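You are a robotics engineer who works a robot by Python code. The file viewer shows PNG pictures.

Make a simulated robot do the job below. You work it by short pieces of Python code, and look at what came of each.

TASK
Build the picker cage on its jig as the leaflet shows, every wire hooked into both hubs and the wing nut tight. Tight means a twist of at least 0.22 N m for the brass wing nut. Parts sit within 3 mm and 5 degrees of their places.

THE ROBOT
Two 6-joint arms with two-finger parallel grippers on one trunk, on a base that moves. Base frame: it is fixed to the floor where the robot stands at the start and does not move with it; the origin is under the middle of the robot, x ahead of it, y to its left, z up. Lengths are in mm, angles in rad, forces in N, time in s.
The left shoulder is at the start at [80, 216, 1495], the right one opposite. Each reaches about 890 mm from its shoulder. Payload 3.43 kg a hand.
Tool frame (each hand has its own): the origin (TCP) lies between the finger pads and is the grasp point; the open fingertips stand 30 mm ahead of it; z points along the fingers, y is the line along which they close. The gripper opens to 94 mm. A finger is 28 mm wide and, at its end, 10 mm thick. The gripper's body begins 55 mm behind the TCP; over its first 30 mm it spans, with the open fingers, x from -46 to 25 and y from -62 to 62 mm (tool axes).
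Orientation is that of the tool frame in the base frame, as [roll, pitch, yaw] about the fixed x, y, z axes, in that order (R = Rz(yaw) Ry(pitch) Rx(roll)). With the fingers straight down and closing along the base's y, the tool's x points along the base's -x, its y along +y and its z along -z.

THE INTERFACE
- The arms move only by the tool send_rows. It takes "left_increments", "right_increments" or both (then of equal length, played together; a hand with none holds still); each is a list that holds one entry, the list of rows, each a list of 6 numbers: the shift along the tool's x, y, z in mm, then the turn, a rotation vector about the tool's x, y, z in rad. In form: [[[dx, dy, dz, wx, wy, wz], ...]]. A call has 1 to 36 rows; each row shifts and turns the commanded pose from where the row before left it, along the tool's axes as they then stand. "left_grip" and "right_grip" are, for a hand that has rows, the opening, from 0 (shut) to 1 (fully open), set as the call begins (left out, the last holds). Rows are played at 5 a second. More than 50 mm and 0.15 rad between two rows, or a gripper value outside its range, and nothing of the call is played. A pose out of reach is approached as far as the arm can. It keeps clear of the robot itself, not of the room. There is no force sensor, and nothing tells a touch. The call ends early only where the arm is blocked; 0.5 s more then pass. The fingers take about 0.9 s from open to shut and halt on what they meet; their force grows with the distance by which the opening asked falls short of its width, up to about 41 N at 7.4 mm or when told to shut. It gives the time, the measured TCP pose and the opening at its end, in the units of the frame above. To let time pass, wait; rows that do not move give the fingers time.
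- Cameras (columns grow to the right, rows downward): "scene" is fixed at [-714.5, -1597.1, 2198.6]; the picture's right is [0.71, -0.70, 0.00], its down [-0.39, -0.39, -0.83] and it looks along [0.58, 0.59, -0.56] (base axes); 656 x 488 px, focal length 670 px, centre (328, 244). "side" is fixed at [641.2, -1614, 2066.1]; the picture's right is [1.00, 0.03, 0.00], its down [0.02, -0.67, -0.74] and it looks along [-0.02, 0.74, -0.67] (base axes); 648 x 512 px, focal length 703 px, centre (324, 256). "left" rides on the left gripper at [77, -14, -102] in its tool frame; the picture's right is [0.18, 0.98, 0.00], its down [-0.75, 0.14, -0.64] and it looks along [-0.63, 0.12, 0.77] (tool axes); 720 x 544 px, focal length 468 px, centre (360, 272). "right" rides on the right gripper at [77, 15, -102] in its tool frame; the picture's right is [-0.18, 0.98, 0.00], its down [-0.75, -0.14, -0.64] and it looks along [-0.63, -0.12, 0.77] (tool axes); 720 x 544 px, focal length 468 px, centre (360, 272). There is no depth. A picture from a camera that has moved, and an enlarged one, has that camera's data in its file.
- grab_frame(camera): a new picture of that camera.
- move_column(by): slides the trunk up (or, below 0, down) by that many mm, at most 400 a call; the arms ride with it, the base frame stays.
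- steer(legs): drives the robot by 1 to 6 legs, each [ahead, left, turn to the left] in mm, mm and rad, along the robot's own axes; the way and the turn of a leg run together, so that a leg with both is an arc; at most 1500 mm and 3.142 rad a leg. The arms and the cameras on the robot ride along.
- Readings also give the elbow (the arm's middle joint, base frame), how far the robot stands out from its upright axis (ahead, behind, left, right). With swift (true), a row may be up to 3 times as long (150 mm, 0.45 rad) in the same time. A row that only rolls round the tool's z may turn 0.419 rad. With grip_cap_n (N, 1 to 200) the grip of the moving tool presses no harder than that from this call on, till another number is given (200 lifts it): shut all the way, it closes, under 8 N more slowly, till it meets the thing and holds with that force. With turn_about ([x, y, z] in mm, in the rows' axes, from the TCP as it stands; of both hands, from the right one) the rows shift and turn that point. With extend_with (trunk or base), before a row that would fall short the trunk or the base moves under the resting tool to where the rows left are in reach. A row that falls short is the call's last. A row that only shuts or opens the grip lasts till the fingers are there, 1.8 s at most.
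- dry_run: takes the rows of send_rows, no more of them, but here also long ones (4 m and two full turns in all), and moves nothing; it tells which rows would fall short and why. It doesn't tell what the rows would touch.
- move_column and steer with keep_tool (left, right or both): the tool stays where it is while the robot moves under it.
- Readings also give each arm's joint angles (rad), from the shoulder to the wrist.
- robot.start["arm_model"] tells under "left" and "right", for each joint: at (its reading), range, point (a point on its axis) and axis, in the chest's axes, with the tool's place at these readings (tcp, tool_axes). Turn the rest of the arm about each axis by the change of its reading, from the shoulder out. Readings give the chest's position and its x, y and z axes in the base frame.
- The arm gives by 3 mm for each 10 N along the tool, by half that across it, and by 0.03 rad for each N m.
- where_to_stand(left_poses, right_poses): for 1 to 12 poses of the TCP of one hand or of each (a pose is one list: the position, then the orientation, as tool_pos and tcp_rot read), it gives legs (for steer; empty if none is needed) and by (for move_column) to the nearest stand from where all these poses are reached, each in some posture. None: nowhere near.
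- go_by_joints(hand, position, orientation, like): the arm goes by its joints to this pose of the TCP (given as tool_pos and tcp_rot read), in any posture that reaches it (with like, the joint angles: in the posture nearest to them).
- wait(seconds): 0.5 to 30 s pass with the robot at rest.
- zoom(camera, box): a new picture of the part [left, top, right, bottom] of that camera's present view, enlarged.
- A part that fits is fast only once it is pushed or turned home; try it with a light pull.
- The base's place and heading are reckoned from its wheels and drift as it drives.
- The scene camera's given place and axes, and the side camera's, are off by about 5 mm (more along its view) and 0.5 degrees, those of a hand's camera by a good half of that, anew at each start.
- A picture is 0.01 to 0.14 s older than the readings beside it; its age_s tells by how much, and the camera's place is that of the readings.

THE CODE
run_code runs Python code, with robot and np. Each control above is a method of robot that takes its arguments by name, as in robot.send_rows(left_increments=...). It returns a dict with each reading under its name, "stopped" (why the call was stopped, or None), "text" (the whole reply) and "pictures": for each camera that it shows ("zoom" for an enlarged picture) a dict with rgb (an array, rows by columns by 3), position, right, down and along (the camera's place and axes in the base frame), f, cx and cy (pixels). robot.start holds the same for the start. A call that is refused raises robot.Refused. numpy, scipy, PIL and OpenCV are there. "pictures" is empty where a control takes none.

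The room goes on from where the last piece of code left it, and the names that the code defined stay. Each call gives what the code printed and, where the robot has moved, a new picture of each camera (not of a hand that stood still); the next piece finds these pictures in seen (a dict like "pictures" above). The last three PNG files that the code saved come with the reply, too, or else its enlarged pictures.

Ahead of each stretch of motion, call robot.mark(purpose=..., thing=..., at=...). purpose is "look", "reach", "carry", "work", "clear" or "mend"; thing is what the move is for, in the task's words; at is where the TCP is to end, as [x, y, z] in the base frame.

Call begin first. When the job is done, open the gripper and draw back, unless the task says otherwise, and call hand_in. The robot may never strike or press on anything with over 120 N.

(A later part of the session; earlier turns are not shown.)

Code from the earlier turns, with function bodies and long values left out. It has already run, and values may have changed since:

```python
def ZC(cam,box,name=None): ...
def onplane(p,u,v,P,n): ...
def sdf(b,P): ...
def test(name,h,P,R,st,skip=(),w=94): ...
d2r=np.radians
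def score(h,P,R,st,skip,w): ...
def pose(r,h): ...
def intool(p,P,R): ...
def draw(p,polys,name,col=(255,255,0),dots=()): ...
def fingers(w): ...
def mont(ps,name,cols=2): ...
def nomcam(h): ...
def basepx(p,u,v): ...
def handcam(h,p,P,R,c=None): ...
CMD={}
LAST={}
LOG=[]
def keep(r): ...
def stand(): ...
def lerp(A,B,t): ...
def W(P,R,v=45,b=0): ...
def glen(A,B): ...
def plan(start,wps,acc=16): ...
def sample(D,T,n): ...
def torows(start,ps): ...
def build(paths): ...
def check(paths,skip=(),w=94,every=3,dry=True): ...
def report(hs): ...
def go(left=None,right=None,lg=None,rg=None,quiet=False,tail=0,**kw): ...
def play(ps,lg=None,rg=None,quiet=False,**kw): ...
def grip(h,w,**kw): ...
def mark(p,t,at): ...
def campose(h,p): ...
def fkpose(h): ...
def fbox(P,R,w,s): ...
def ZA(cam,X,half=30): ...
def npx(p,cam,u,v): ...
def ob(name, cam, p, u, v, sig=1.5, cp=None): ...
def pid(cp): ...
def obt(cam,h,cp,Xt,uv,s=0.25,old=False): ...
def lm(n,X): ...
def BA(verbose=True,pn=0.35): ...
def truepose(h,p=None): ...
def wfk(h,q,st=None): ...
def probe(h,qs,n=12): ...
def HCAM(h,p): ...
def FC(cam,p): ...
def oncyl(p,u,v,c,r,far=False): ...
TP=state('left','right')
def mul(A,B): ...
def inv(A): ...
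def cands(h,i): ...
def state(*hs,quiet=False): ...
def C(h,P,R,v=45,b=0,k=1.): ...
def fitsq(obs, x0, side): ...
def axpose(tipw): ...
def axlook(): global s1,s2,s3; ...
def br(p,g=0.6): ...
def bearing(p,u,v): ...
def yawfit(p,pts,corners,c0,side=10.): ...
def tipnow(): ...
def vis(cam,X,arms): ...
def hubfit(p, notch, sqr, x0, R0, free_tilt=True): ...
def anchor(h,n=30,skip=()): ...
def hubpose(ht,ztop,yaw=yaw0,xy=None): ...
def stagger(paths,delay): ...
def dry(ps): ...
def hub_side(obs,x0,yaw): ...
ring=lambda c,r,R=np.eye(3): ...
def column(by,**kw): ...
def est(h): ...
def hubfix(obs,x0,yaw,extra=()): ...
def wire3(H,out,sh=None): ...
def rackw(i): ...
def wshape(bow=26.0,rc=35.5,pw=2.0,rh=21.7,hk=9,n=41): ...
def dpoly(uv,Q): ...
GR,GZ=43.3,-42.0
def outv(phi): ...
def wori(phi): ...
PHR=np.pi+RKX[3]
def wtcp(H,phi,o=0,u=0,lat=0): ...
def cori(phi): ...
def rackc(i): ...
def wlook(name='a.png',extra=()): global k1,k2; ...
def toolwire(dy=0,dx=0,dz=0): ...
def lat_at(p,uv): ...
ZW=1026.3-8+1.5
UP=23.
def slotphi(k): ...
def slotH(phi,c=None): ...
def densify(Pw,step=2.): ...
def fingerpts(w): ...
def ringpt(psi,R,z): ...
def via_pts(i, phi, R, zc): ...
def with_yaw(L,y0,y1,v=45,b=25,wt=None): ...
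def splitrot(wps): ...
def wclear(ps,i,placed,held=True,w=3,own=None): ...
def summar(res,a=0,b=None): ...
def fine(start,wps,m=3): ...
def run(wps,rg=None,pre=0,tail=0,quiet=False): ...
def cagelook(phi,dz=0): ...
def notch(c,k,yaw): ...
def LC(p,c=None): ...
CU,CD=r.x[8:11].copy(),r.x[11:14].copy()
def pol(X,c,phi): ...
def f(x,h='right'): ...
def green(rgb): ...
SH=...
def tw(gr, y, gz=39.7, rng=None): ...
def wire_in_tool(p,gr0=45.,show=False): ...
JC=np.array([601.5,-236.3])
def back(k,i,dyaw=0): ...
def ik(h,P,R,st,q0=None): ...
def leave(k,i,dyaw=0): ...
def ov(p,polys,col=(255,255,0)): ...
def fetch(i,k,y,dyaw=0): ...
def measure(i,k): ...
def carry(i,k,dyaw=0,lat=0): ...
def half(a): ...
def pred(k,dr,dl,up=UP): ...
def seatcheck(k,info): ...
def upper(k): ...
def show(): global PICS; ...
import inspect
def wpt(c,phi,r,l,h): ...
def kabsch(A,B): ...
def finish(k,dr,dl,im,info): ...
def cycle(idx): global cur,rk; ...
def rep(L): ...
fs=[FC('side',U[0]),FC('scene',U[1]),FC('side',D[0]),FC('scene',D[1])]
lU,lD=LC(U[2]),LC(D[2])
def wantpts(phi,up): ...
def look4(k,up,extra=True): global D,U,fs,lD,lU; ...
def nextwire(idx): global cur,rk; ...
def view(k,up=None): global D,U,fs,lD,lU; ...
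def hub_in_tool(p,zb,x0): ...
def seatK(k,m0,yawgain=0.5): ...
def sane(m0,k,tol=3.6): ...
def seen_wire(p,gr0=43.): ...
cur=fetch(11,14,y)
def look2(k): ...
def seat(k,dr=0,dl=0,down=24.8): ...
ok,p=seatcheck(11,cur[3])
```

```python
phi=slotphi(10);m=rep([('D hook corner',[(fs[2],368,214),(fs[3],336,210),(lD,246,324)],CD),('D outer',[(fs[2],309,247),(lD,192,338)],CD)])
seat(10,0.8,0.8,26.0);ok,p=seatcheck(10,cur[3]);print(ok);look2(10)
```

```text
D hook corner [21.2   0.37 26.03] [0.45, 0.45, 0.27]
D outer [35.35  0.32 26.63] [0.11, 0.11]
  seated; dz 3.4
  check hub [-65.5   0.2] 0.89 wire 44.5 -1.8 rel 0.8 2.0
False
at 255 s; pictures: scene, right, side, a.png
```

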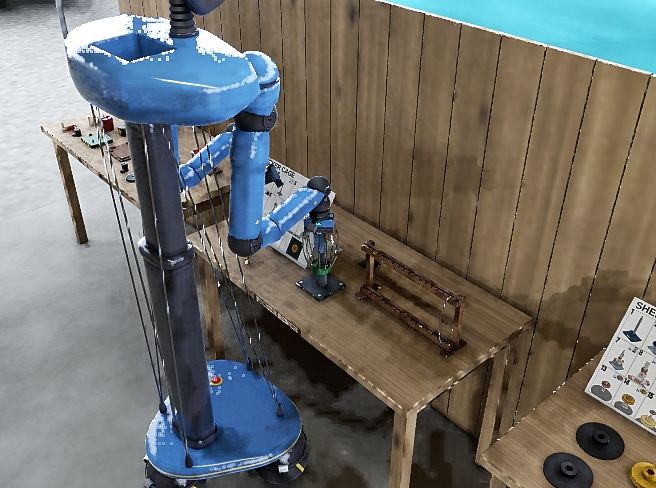

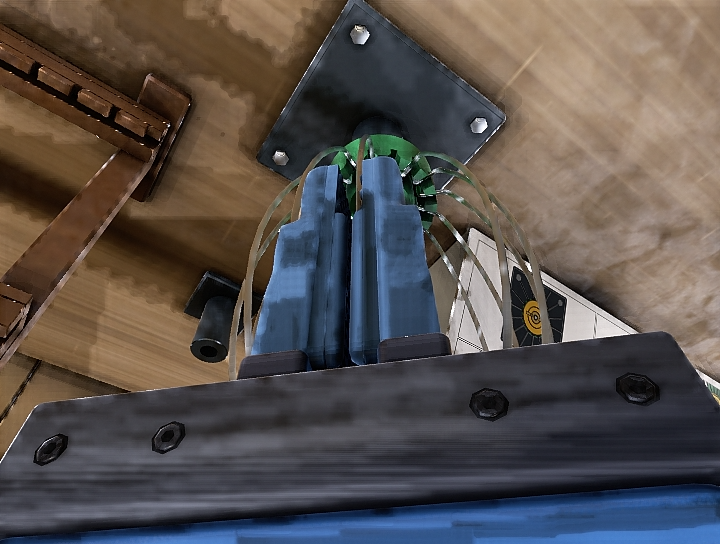

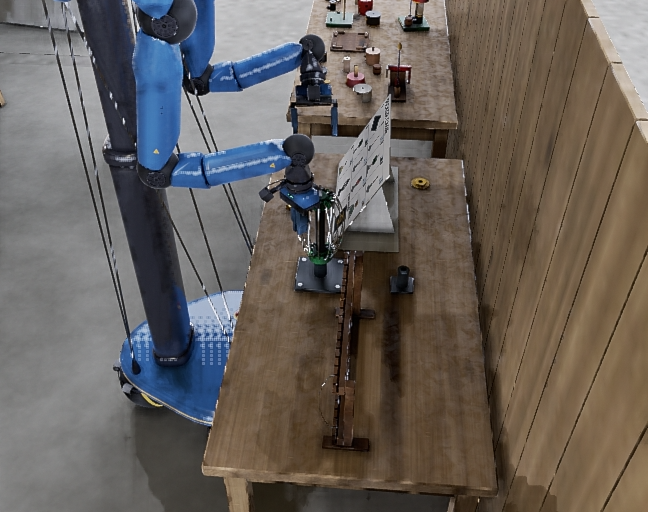

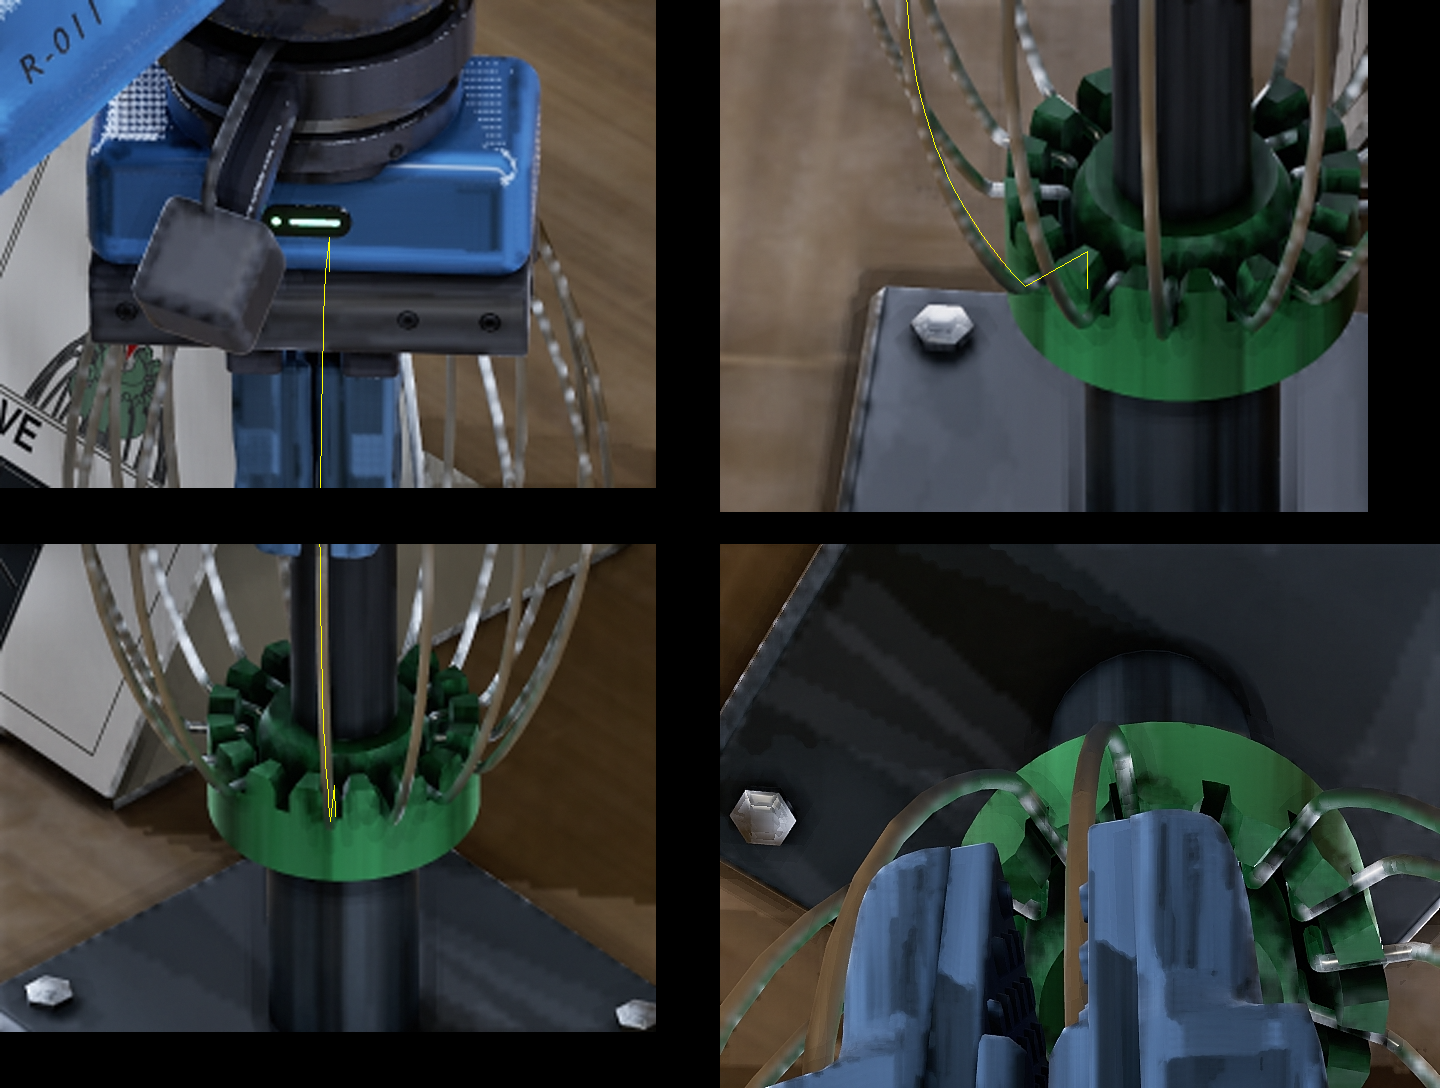

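```python
ims=[]
for cam in('side','scene'):
    p=FC(cam,ZA(cam,rackc(16)+[0,-10,-20],32));P=wtcp(rackc(16),PHR);R=cori(PHR)
    body=[P+R@np.array(v) for v in([-25,-62,-55],[25,-62,-55],[25,62,-55],[-25,62,-55],[-25,-62,-55])]
    blk=[P+R@np.array(v) for v in([-46,-18,-58],[-25,-18,-58],[-25,18,-58],[-46,18,-58],[-46,-18,-58])]
    fing=[P+R@np.array(v) for v in([-14,-22,-20],[14,-22,-20],[14,22,-20],[-14,22,-20],[-14,-22,-20])]
    ims.append(ov(p,[wire3(rackc(16),outv(PHR),SH),body,blk,fing]))
mont(ims,'a.png',2)
```

```text
at 255 s; pictures: a.png
```

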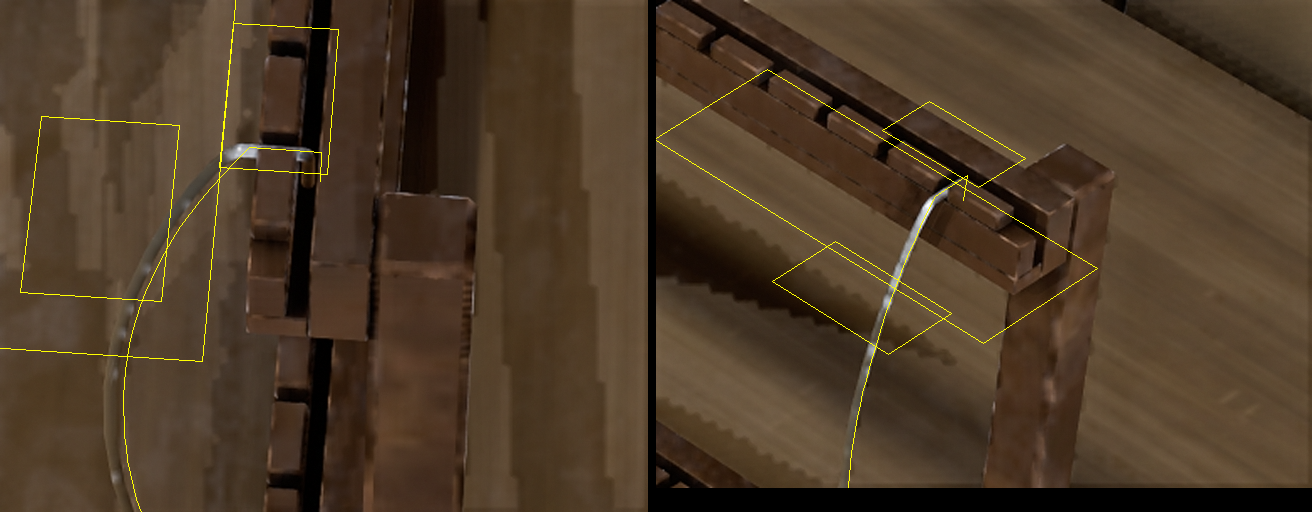

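```python
GR=44.6;OUT=-1.0
nextwire(15)
```

```text
wire 16 lateral -0.6 score 5.29 w 9.0
  arm err (tool axes) [ 0.22 -0.15 -0.42]
Traceback (most recent call last):
  File "code85", line 18, in fetch
    play(ps,rg=0,quiet=True);return measure(i,k)
                                    ~~~~~~~^^^^^
  File "code92", line 3, in measure
    p=Z('right',[270,90,450,226]);hc,fr=hub_in_tool(p,155.8+UP,[-67,0]);gr,y,s=wire_in_tool(p,44.5)
                                        ~~~~~~~~~~~^^^^^^^^^^^^^^^^^^^^
  File "code109", line 11, in hub_in_tool
    pts=np.array(pts);r=least_squares(lambda c:np.linalg.norm(pts-c,axis=1)-31.8,x0,loss='cauchy',f_scale=0.25,bounds=([x0[0]-9,-8],[x0[0]+9,8]))
                        ~~~~~~~~~~~~~^^^^^^^^^^^^^^^^^^^^^^^^^^^^^^^^^^^^^^^^^^^^^^^^^^^^^^^^^^^^^^^^^^^^^^^^^^^^^^^^^^^^^^^^^^^^^^^^^^^^^^^^^^^^
  File "code109", line 11, in <lambda>
    pts=np.array(pts);r=least_squares(lambda c:np.linalg.norm(pts-c,axis=1)-31.8,x0,loss='cauchy',f_scale=0.25,bounds=([x0[0]-9,-8],[x0[0]+9,8]))
                                                              ~~~^~
ValueError: operands could not be broadcast together with shapes (0,) (2,)
at 264 s; pictures: scene, right, side, 708_zoom.png, 712_zoom.png
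```

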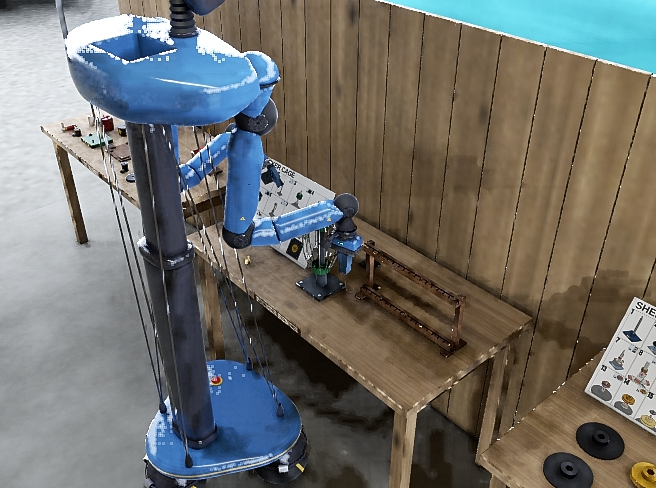

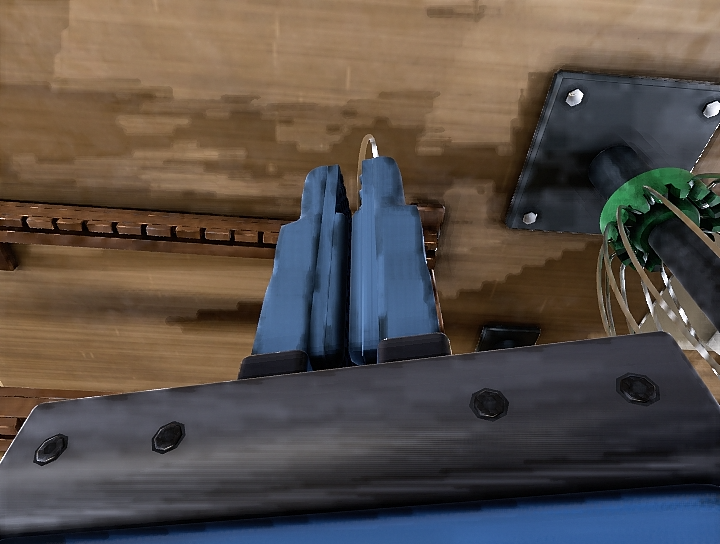

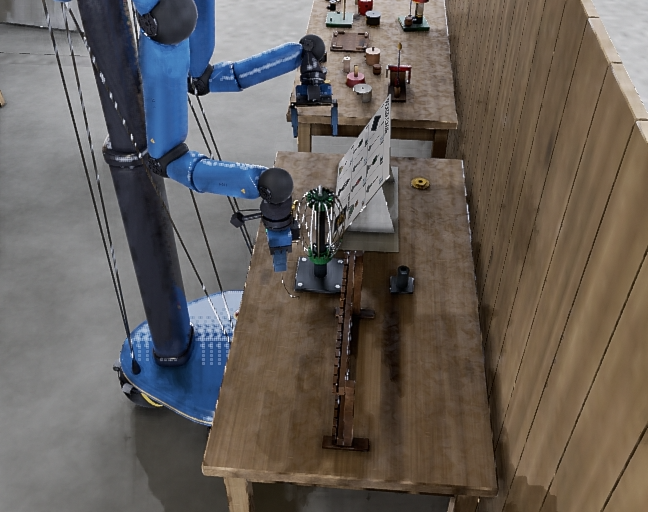

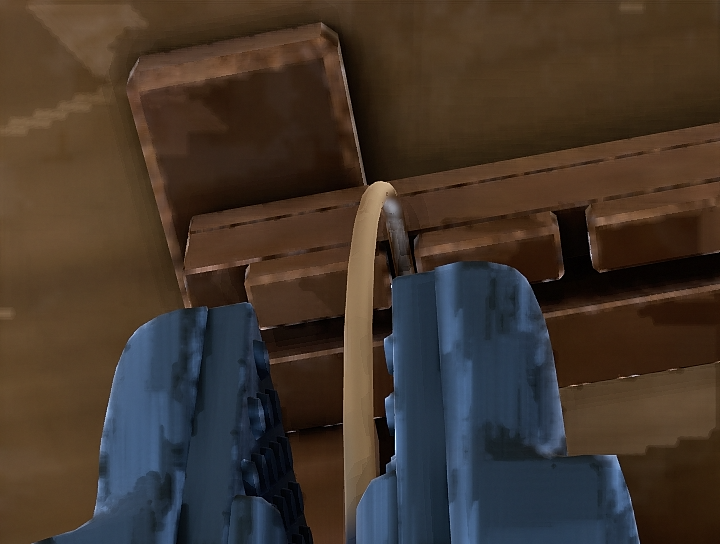

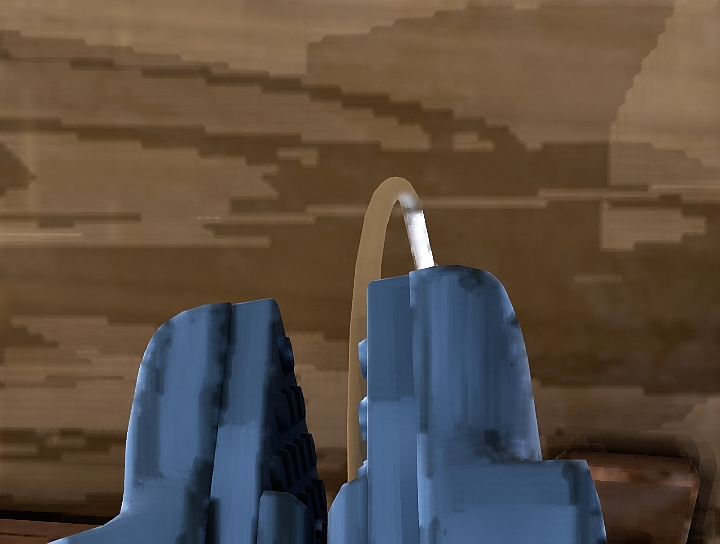

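```python
print(LAST['text']);print(CMD['right']);state('right');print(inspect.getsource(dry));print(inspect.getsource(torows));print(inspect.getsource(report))
```

```text
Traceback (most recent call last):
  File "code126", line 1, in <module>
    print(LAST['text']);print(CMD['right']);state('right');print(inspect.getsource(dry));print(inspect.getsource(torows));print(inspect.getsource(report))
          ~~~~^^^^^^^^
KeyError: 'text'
at 264 s; pictures: none, as the robot has not moved
```

```python
print({k:v for k,v in LAST.items()}); print(CMD['right']); state('right')
old=CMD['right'];G=(wtcp(rackc(16),PHR,0,0,-0.6),cori(PHR));CMD['right']=G
ps,n=build({'right':carry(16,9,0,-0.6)});CMD['right']=old
for j,(P,R) in enumerate(ps['right']): print(j,np.round(P,1),round(np.degrees(np.arctan2(R[1,0],R[0,0]))%360,1))
```

```text
{'stopped': None, 'time': 264.1, 'left_tool_pos': [581.6, 12.4, 1070.8], 'left_tcp_rot': [-3.139, 0.735, 1.661], 'left_grip_width': 94.1, 'left_joint angles': [0.063, -0.239, 0.0, 2.173, 0.764, -1.82, -1.302], 'left_elbow': [259.8, 129.8, 1144.0], 'right_tool_pos': [514.2, -432.9, 992.7], 'right_tcp_rot': [3.141, -0.001, -2.942], 'right_grip_width': 5.5, 'right_joint angles': [0.581, -0.293, 0.0, 2.138, 0.0, -1.847, -0.785], 'right_elbow': [251.1, -259.2, 1146.7], 'trunk travel left (down, up)': [-836.0, 4.0], 'robot x, y, heading': [226.3, -81.3, 0.003], 'stands out': [415.0, 406.0, 367.0, 404.0], 'chest position': [229.5, -82.8, 1505.6], 'chest axes': [[1.0, -0.0016, -0.0005], [0.0016, 1.0, 0.0004], [0.0005, -0.0004, 1.0]], 'arm_model': {'left': {'at': [-0.3913, 0.76952, 0.0, 1.18194, 0.0, -1.95163, 0.3913], 'range': [[-1.8675, 1.8675], [-1.15192, 2.16421], [0.0, 0.0], [0.03491, 2.56563], [-2.86234, 2.86234], [-2.00713, 2.00713], [-3.00197, 3.00197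]], 'point': [[79.6, 215.8, 102.1], [79.7, 215.8, 0.2], [149.6, 186.9, -77.9], [337.4, 109.4, -234.3], [437.3, 68.2, -230.9], [622.6, -8.3, -150.6], [622.7, -8.3, -220.6]], 'axis': [[-0.0002, 0.0001, 1.0], [-0.3814, -0.9244, 0.0], [0.0, 0.0, 0.0], [-0.3814, -0.9244, 0.0], [-0.8581, 0.3541, -0.3718], [-0.3814, -0.9244, 0.0], [-0.0002, 0.0001, 1.0]], 'slides': [False, False, False, False, False, False, False], 'tcp': [622.7, -8.3, -355.6], 'tool_axes': [[-1.0, 0.0, -0.0002], [0.0, 1.0, -0.0001], [0.0002, -0.0001, -1.0]]}, 'right': {'at': [0.81873, -0.0466, 0.0, 2.05914, 0.0, -2.00992, -0.81856], 'range': [[-1.8675, 1.8675], [-1.15192, 2.16421], [0.0, 0.0], [0.03491, 2.56563], [-2.86234, 2.86234], [-2.00713, 2.00713], [-3.00197, 3.00197]], 'point': [[79.6, -215.5, 102.1], [79.7, -215.5, 0.2], [76.2, -211.8, -108.4], [93.5, -230.2, -363.5], [167.0, -308.8, -353.5], [300.4, -451.4, -261.1], [300.5, -451.5, -331.1]], 'axis': [[0.0002, -0.0001, -1.0], [-0.7303, -0.6831, -0.0001], [0.0, 0.0, 0.0], [-0.7303, -0.6831, -0.0001], [0.6174, -0.6602, 0.4277], [-0.7303, -0.6831, -0.0001], [0.002, -0.0019, -1.0]], 'slides': [False, False, False, False, False, False, False], 'tcp': [300.8, -451.8, -466.1], 'tool_axes': [[-1.0, 0.0003, -0.002], [0.0003, 1.0, -0.0019], [0.002, -0.0019, -1.0]]}}, "left joints allow a turn about the tool's z of": [1.571, -4.189], "right joints allow a turn about the tool's z of": [3.665, -2.094], 'right hand out of reach, approached as far as the arm can': "row 16 (row 16: the arm would meet the robot's body; short by 40.0 mm and 0.035 rad)"}
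(array([ 539.87 , -257.883, 1000.8  ]), array([[-0.944, -0.33 ,  0.002],
       [-0.33 ,  0.944, -0.001],
       [-0.002, -0.002, -1.   ]]))
right true [ 513.6  -433.7   992.58] true-cmd [ -26.27 -175.82   -8.22] [ 0.002  0.004 -0.135]
0 [ 608.  -738.7  924.1] 176.6
1 [ 608.  -738.7  932.5] 176.6
2 [ 608.  -738.7  939.3] 176.6
3 [ 596.3 -737.8  944.5] 176.6
4 [ 575.8 -727.7  947. ] 177.1
5 [ 566.7 -690.2  952.9] 178.9
6 [ 558.1 -648.   959.4] 181.0
7 [ 549.4 -605.8  966. ] 183.1
8 [ 540.8 -563.6  972.5] 185.2
9 [ 532.1 -521.4  979. ] 187.3
10 [ 523.9 -479.1  985.2] 189.3
11 [ 516.9 -436.4  990. ] 191.4
12 [ 510.  -393.6  994.6] 193.5
13 [ 503.2 -350.9  999.3] 195.6
14 [ 495.7 -308.2 1003.5] 197.7
15 [ 494.9 -275.7 1003.4] 199.2
16 [ 514.2 -266.9 1002.3] 199.3
17 [ 530.6 -261.1 1001.3] 199.3
18 [ 539.9 -257.9 1000.8] 199.3
at 264 s; pictures: none, as the robot has not moved
```

```python
def play(ps,lg=None,rg=None,quiet=False,**kw):
    n=len(next(iter(ps.values())));k=-(-n//36);m=-(-n//k)
    for a in range(0,n,m):
        args={h+'_increments':[torows(CMD[h],ps[h][a:a+m])] for h in ps}
        if a==0:
            if lg is not None: args['left_grip']=lg/94
            if rg is not None: args['right_grip']=rg/94
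        r=keep(robot.send_rows(**args,**kw))
        for h in ps: CMD[h]=ps[h][a:a+m][-1];LOG.append((h,CMD[h],pose(r,h),r[h+'_joint angles'],stand()))
        if r['stopped'] or any('out of reach' in k_ for k_ in r): print('STOPPED',r['text']);raise RuntimeError('stopped')
    if not quiet: report(ps)
    return r
Pm=(TP['right'][0]+pose(LAST,'right')[0]+fkpose('right')[0])/3;Rm=pose(LAST,'right')[1];yw=np.arctan2(Rm[1,0]+TP['right'][1][1,0],Rm[0,0]+TP['right'][1][0,0])%(2*np.pi);print(Pm,np.degrees(yw))
CMD['right']=(Pm-[0.3,0,1.0],cori(yw))
phi=slotphi(9);zc=ZW+GZ+UP+2
wps=[W([536,-345,zc-2],cori(d2r(196)),35,25),W(ringpt(d2r(216),103,zc),cori(phi),25,12),W(ringpt(phi,102,zc),cori(phi),18,10),W(wtcp(slotH(phi),phi,OUT,UP),cori(phi),14)]
ps,n=build({'right':wps});print(dry(ps))
for P,R in ps['right']:
    q=ik('right',P,R,stand());H=P-43*R[:,0];print(np.round(P,1),'hook r %.1f'%np.linalg.norm(H[:2]-JC),np.round(q[0] if isinstance(q,(list,tuple)) else q,2))
```

```text
[ 514.076 -433.481  992.969] 191.4812460786984
every row is in reach
[ 516.5 -422.7  993. ] hook r 182.6 [ 0.54 -0.31  0.    2.15 -0.   -1.84 -0.75]
[ 522.9 -397.3  995.6] hook r 155.5 [ 0.43 -0.32  0.    2.17 -0.   -1.84 -0.67]
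[ 531.  -364.4  998.9] hook r 120.5 [ 0.29 -0.34  0.    2.19 -0.   -1.85 -0.55]
[ 531.  -334.7 1001.1] hook r 90.9 [ 0.16 -0.35  0.    2.21 -0.   -1.85 -0.45]
[ 523.4 -310.9 1002.2] hook r 71.6 [ 0.06 -0.38  0.    2.23 -0.   -1.85 -0.38]
[ 515.2 -290.7 1002.8] hook r 60.9 [-0.04 -0.41  0.    2.25 -0.   -1.84 -0.3 ]
[ 508.2 -274.6 1002.8] hook r 57.9 [-0.12 -0.43  0.    2.26 -0.   -1.83 -0.22]
[ 518.  -265.6 1002.1] hook r 45.5 [-0.16 -0.39  0.    2.24 -0.   -1.84 -0.18]
[ 530.8 -261.  1001.3] hook r 31.9 [-0.17 -0.35  0.    2.21 -0.   -1.85 -0.17]
[ 539.9 -257.9 1000.8] hook r 22.3 [-0.18 -0.33  0.    2.19 -0.   -1.86 -0.16]
at 264 s; pictures: scene, side
```

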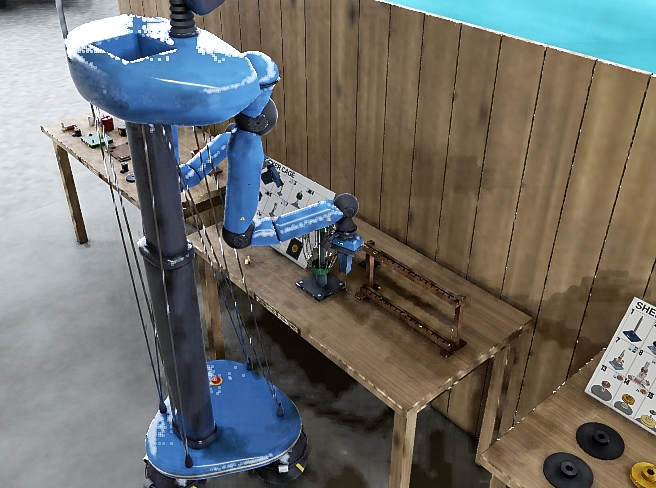

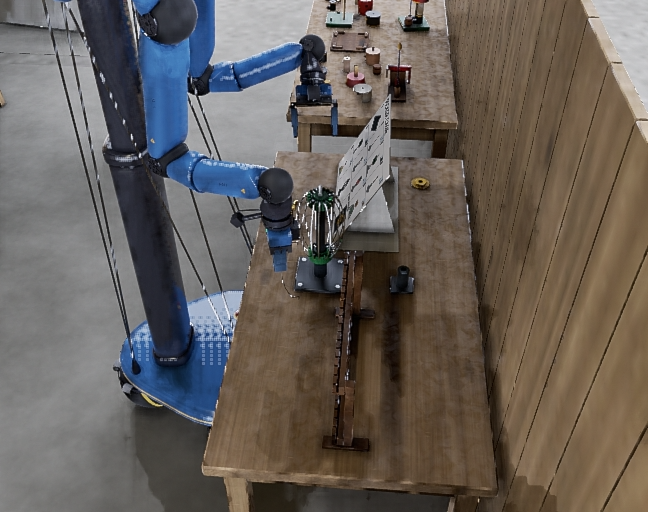

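```python
wps=[W([534,-405,zc-6],cori(d2r(193)),30,15),W([538,-345,zc-2],cori(d2r(196)),35,25),W(ringpt(d2r(216),104,zc),cori(phi),25,12),W(ringpt(phi,104,zc),cori(phi),18,10),W(wtcp(slotH(phi),phi,OUT+1,UP),cori(phi),14)]
mark('carry','wire 16',wtcp(slotH(phi),phi))
run(wps,quiet=True);state('right');cur=measure(16,9);view(9)
```

```text
right true [ 538.81 -256.15 1000.28] true-cmd [-0.12  2.07 -0.52] [-0.     0.002  0.003]
wire 16 slot 9 w 5.5 hub [-66.19  -0.3 ] 0.8 wire 41.7 1.95 0.67 -> move out -2.69, tool y -2.25
at 266 s; pictures: scene, right, side, b.png, c.png
```

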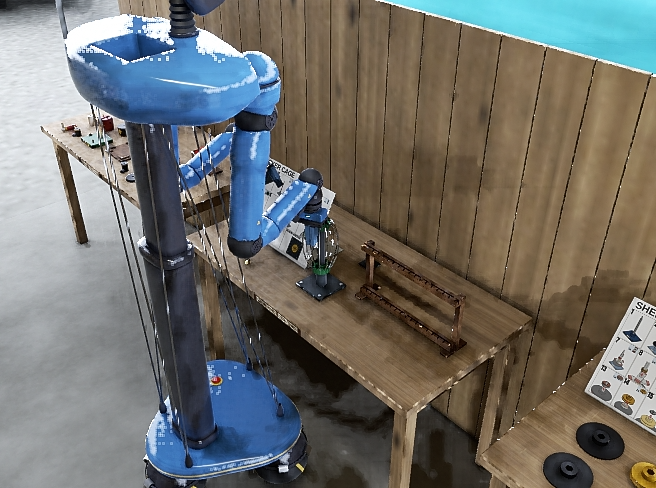

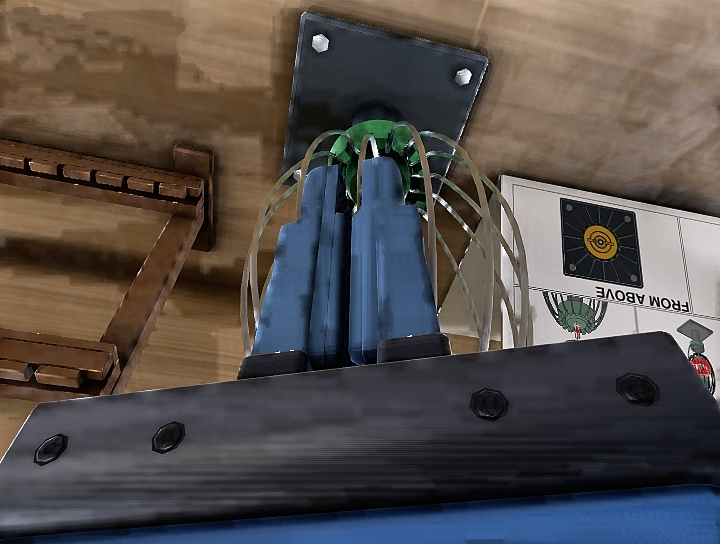

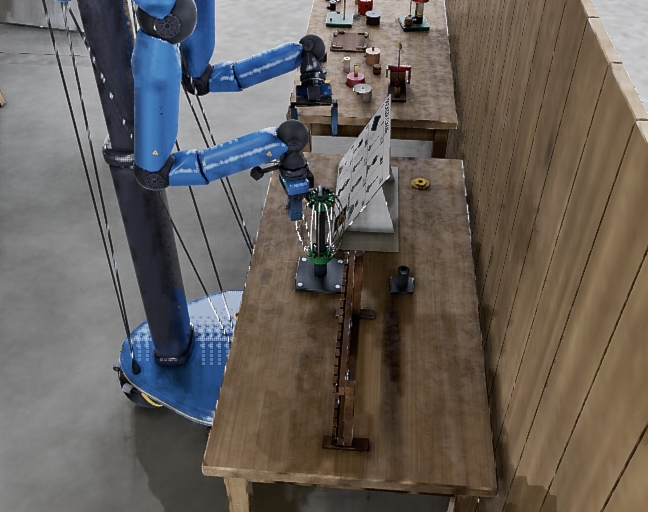

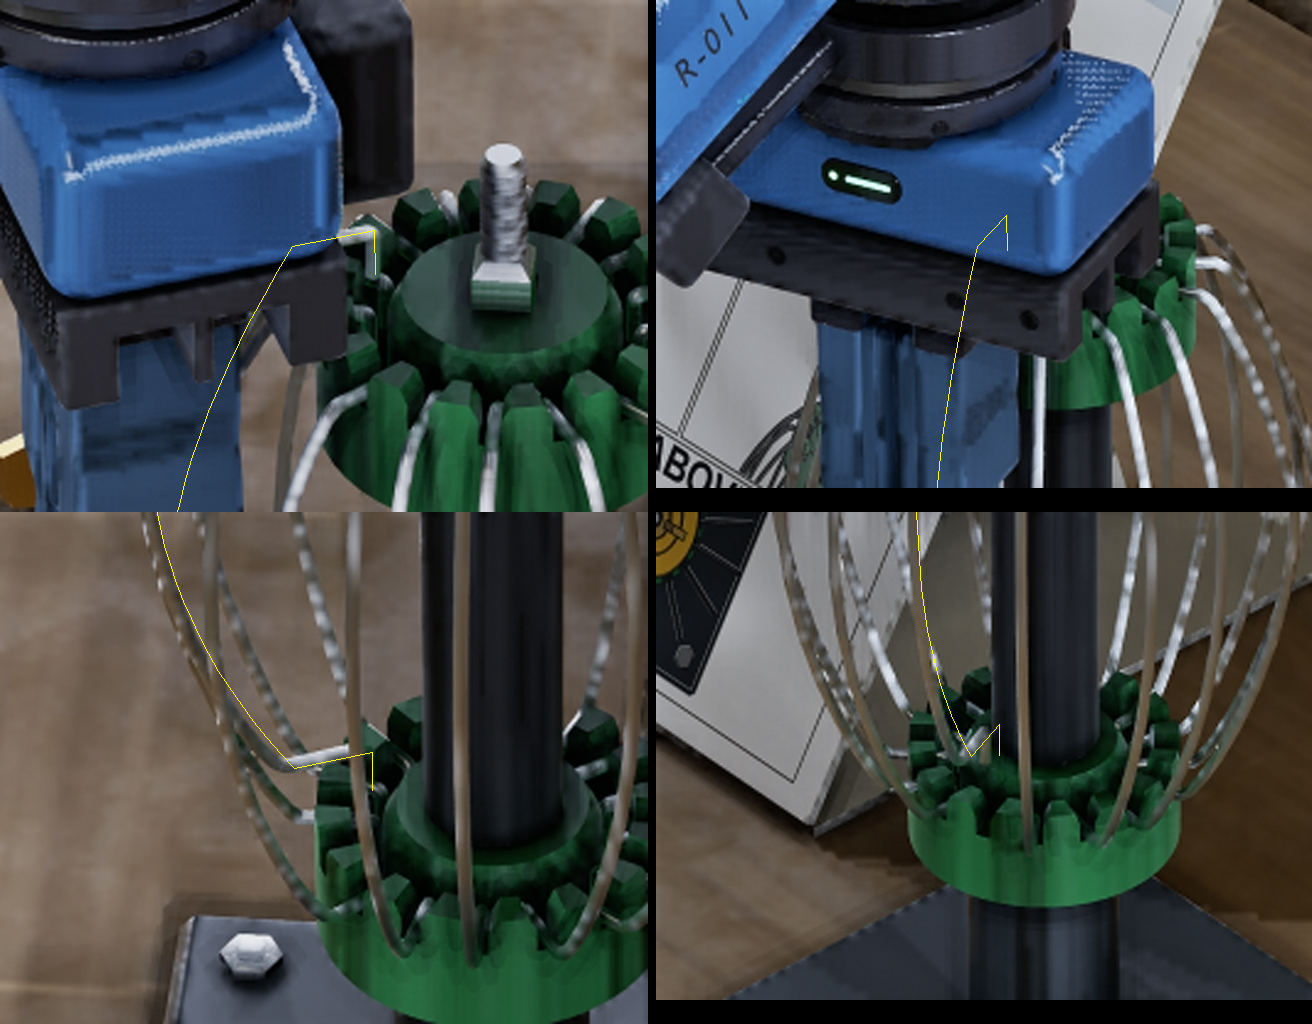

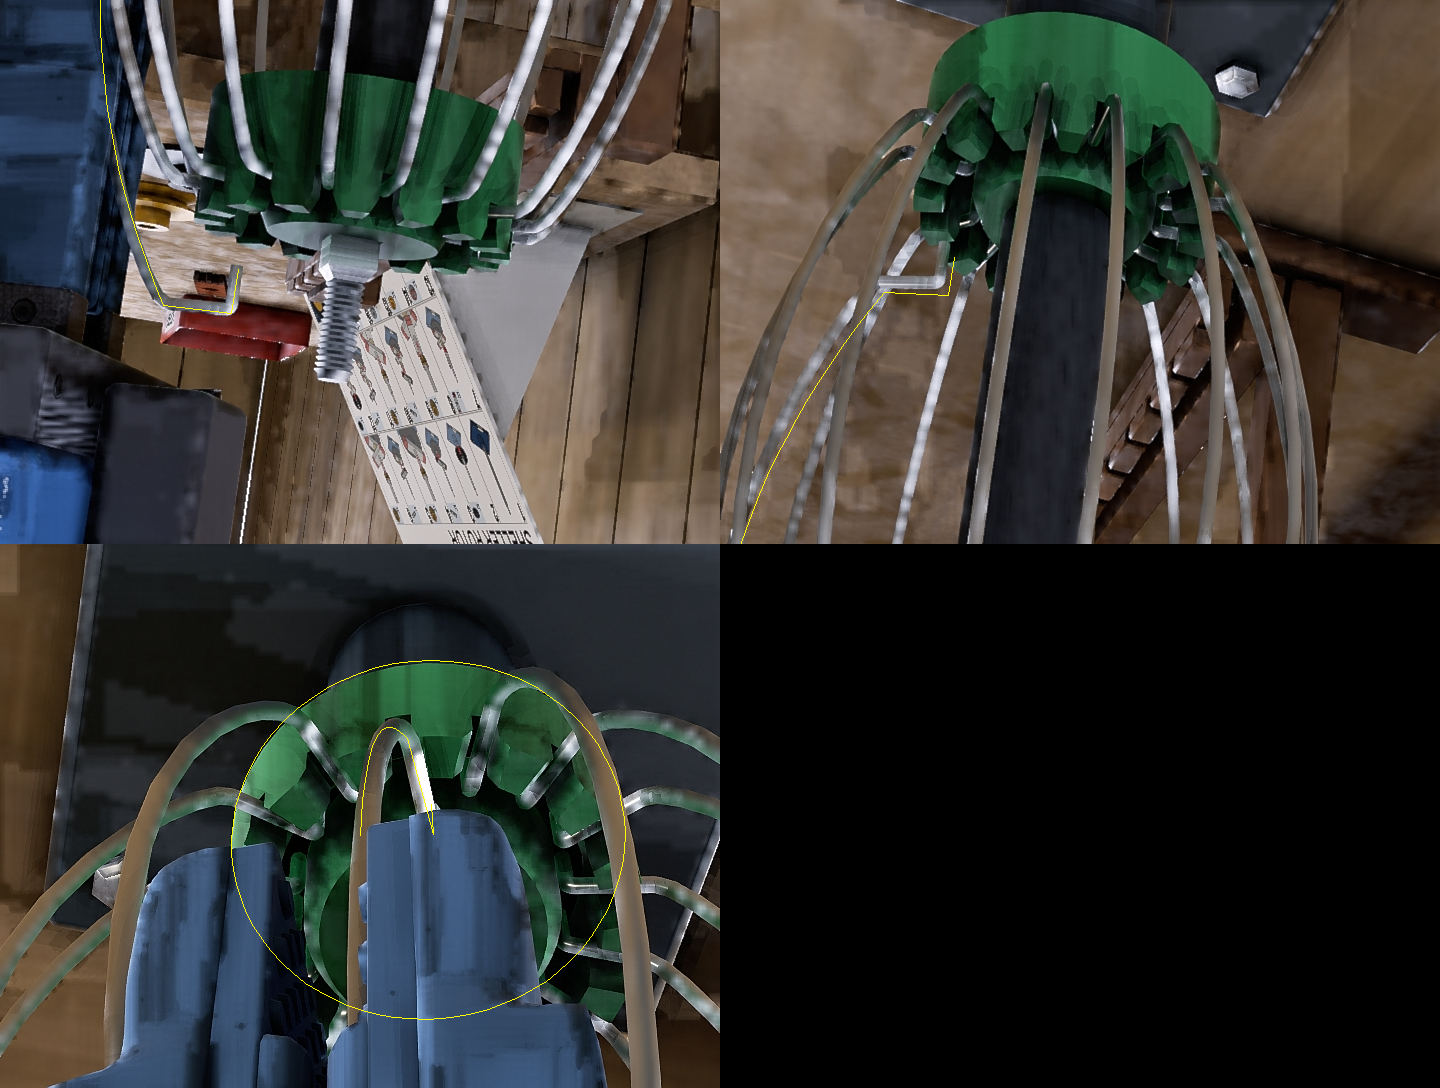

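```python
m=rep([('U hook end',[(fs[0],370,281),(lU,236,267)],CU),('U hook corner',[(fs[0],370,232),(lU,232,310)],CU),
 ('D outer',[(fs[2],284,254),(fs[3],305,246),(lD,158,285)],CD),('D hook corner',[(fs[2],362,236),(fs[3],329,216),(lD,222,282)],CD),('D hook end',[(fs[2],362,280),(lD,227,245)],CD)])
print(pol(onplane(lU,160,305,m[1],outv(phi+np.pi/2)),CU,phi) if 1 else 0)
mont([fs[2],fs[3]],'a.png',2)
```

```text
U hook end [23.01  0.21 14.11] [0.25, 0.25]
U hook corner [22.33 -1.1  23.16] [0.4, 0.4]
D outer [37.39 -1.69 23.9 ] [0.34, 0.31, 0.17]
D hook corner [22.88 -2.78 23.07] [0.04, 0.11, 0.1]
D hook end [23.33 -1.81 13.65] [0.01, 0.01]
[36.96 -1.1  23.74]
at 266 s; pictures: a.png
```

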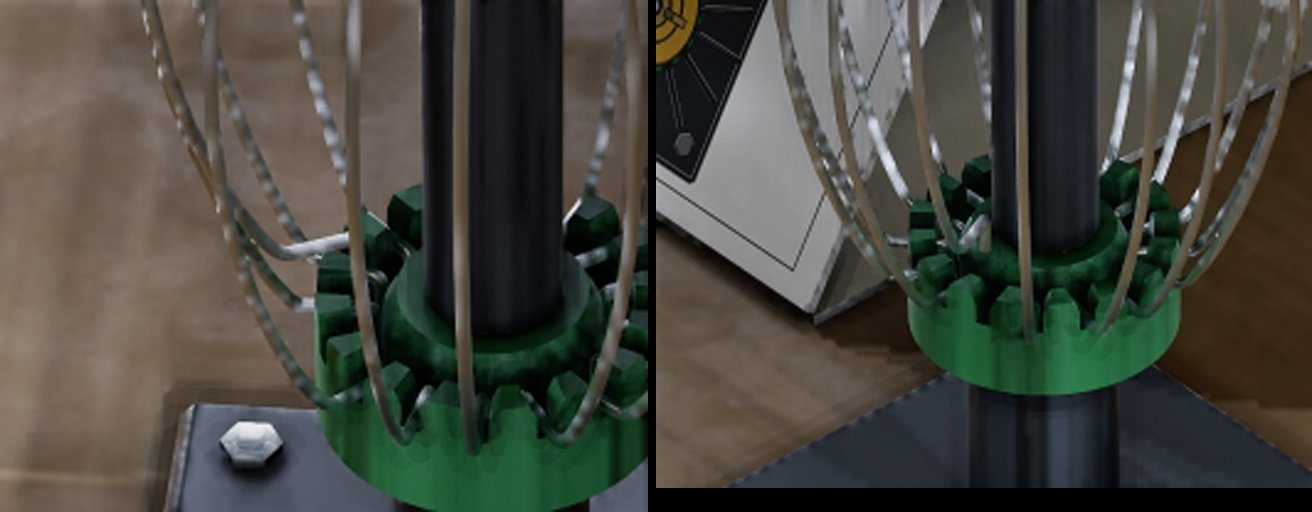

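```python
m0=np.array([wpt(CU,phi,22.8,-.6,14),wpt(CU,phi,22.8,-.6,23.3),wpt(CU,phi,37.2,-.2,23.3),wpt(CD,phi,37.6,-1.6,23.7),wpt(CD,phi,23.2,-2.2,23.7),wpt(CD,phi,23.2,-2.2,14.4)])
seatK(9,m0,0.3);look4(9,0)
```

```text
up 23.3 turn [-0.4 -0.3 -0.5] shift [-1.  -0.4  0.1]
  seated; dz 1.0 w 5.5
at 268 s; pictures: scene, right, side, b.png, c.png
```

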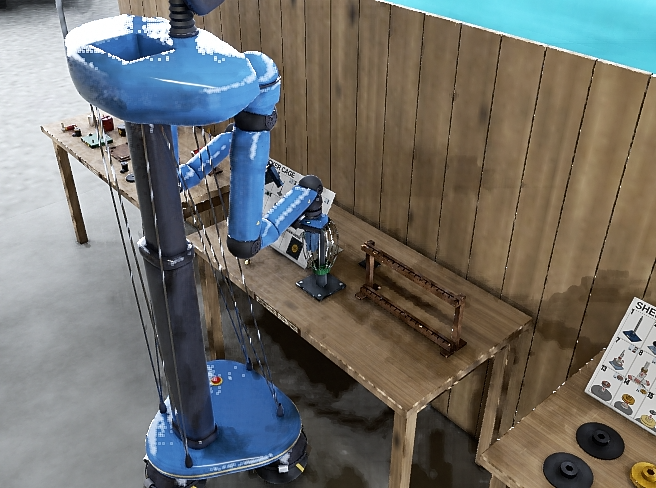

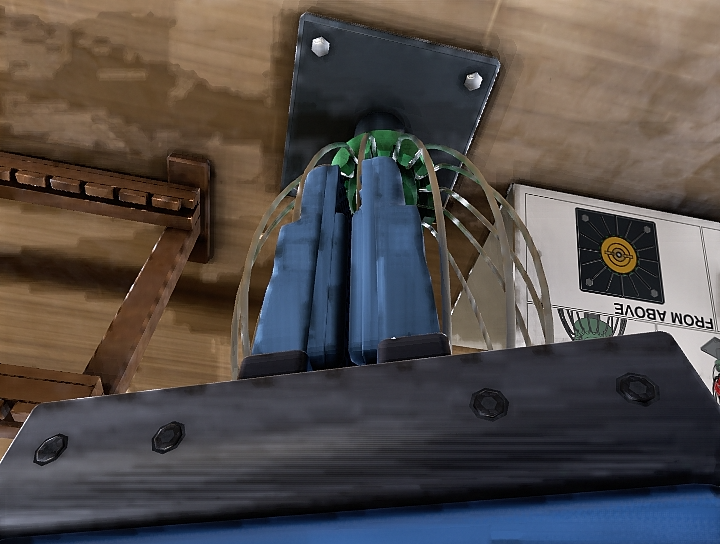

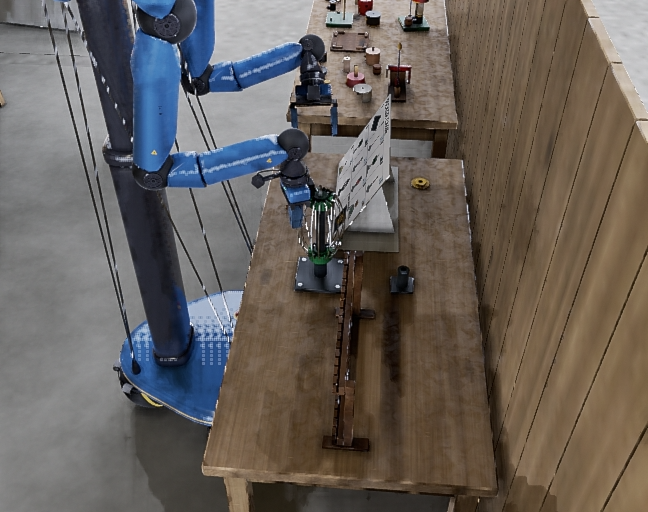

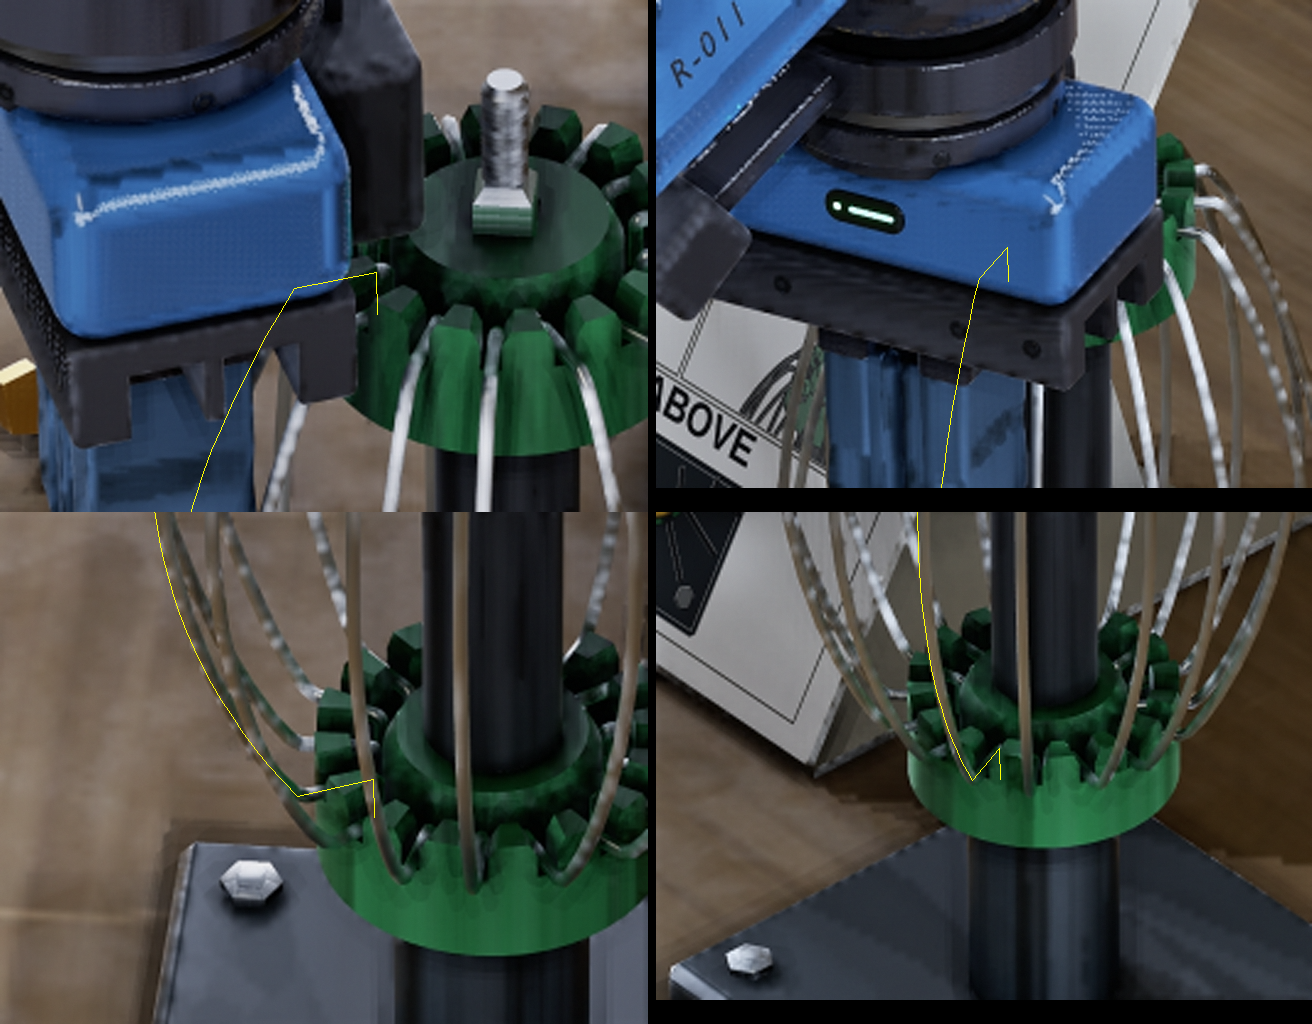

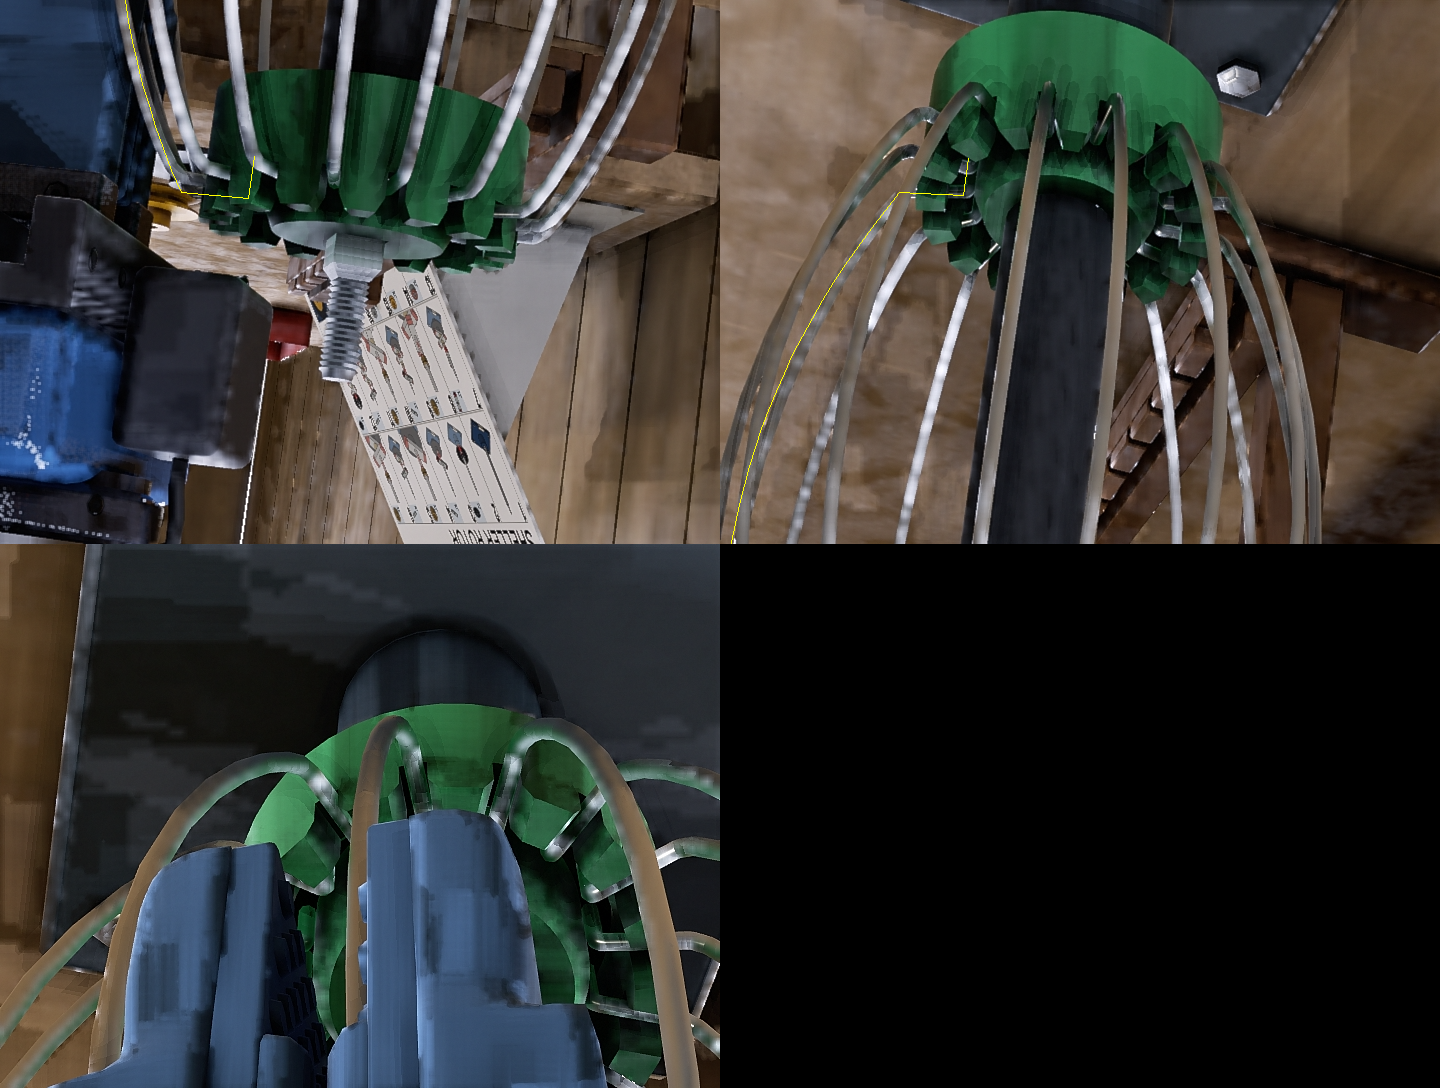

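```python
a=FC('scene',ZC('scene',[110,300,350,479]));b=FC('side',ZC('side',[90,230,330,420]))
st=stand();print(st,LAST['stands out'])
cs=[ring([st[0],st[1],z],r) for z,r in((0,250),(0,330),(200,250))]
mont([ov(a,cs),ov(b,cs)],'a.png',2)
c=FC('scene',ZC('scene',[30,90,290,284]));d=FC('side',ZC('side',[250,70,490,260]))
mont([c,d],'b.png',2)
```

```text
(226.7, -81.7, -0.001599998634668764, 1504.2) [415.0, 406.0, 367.0, 368.0]
at 268 s; pictures: a.png, b.png
```

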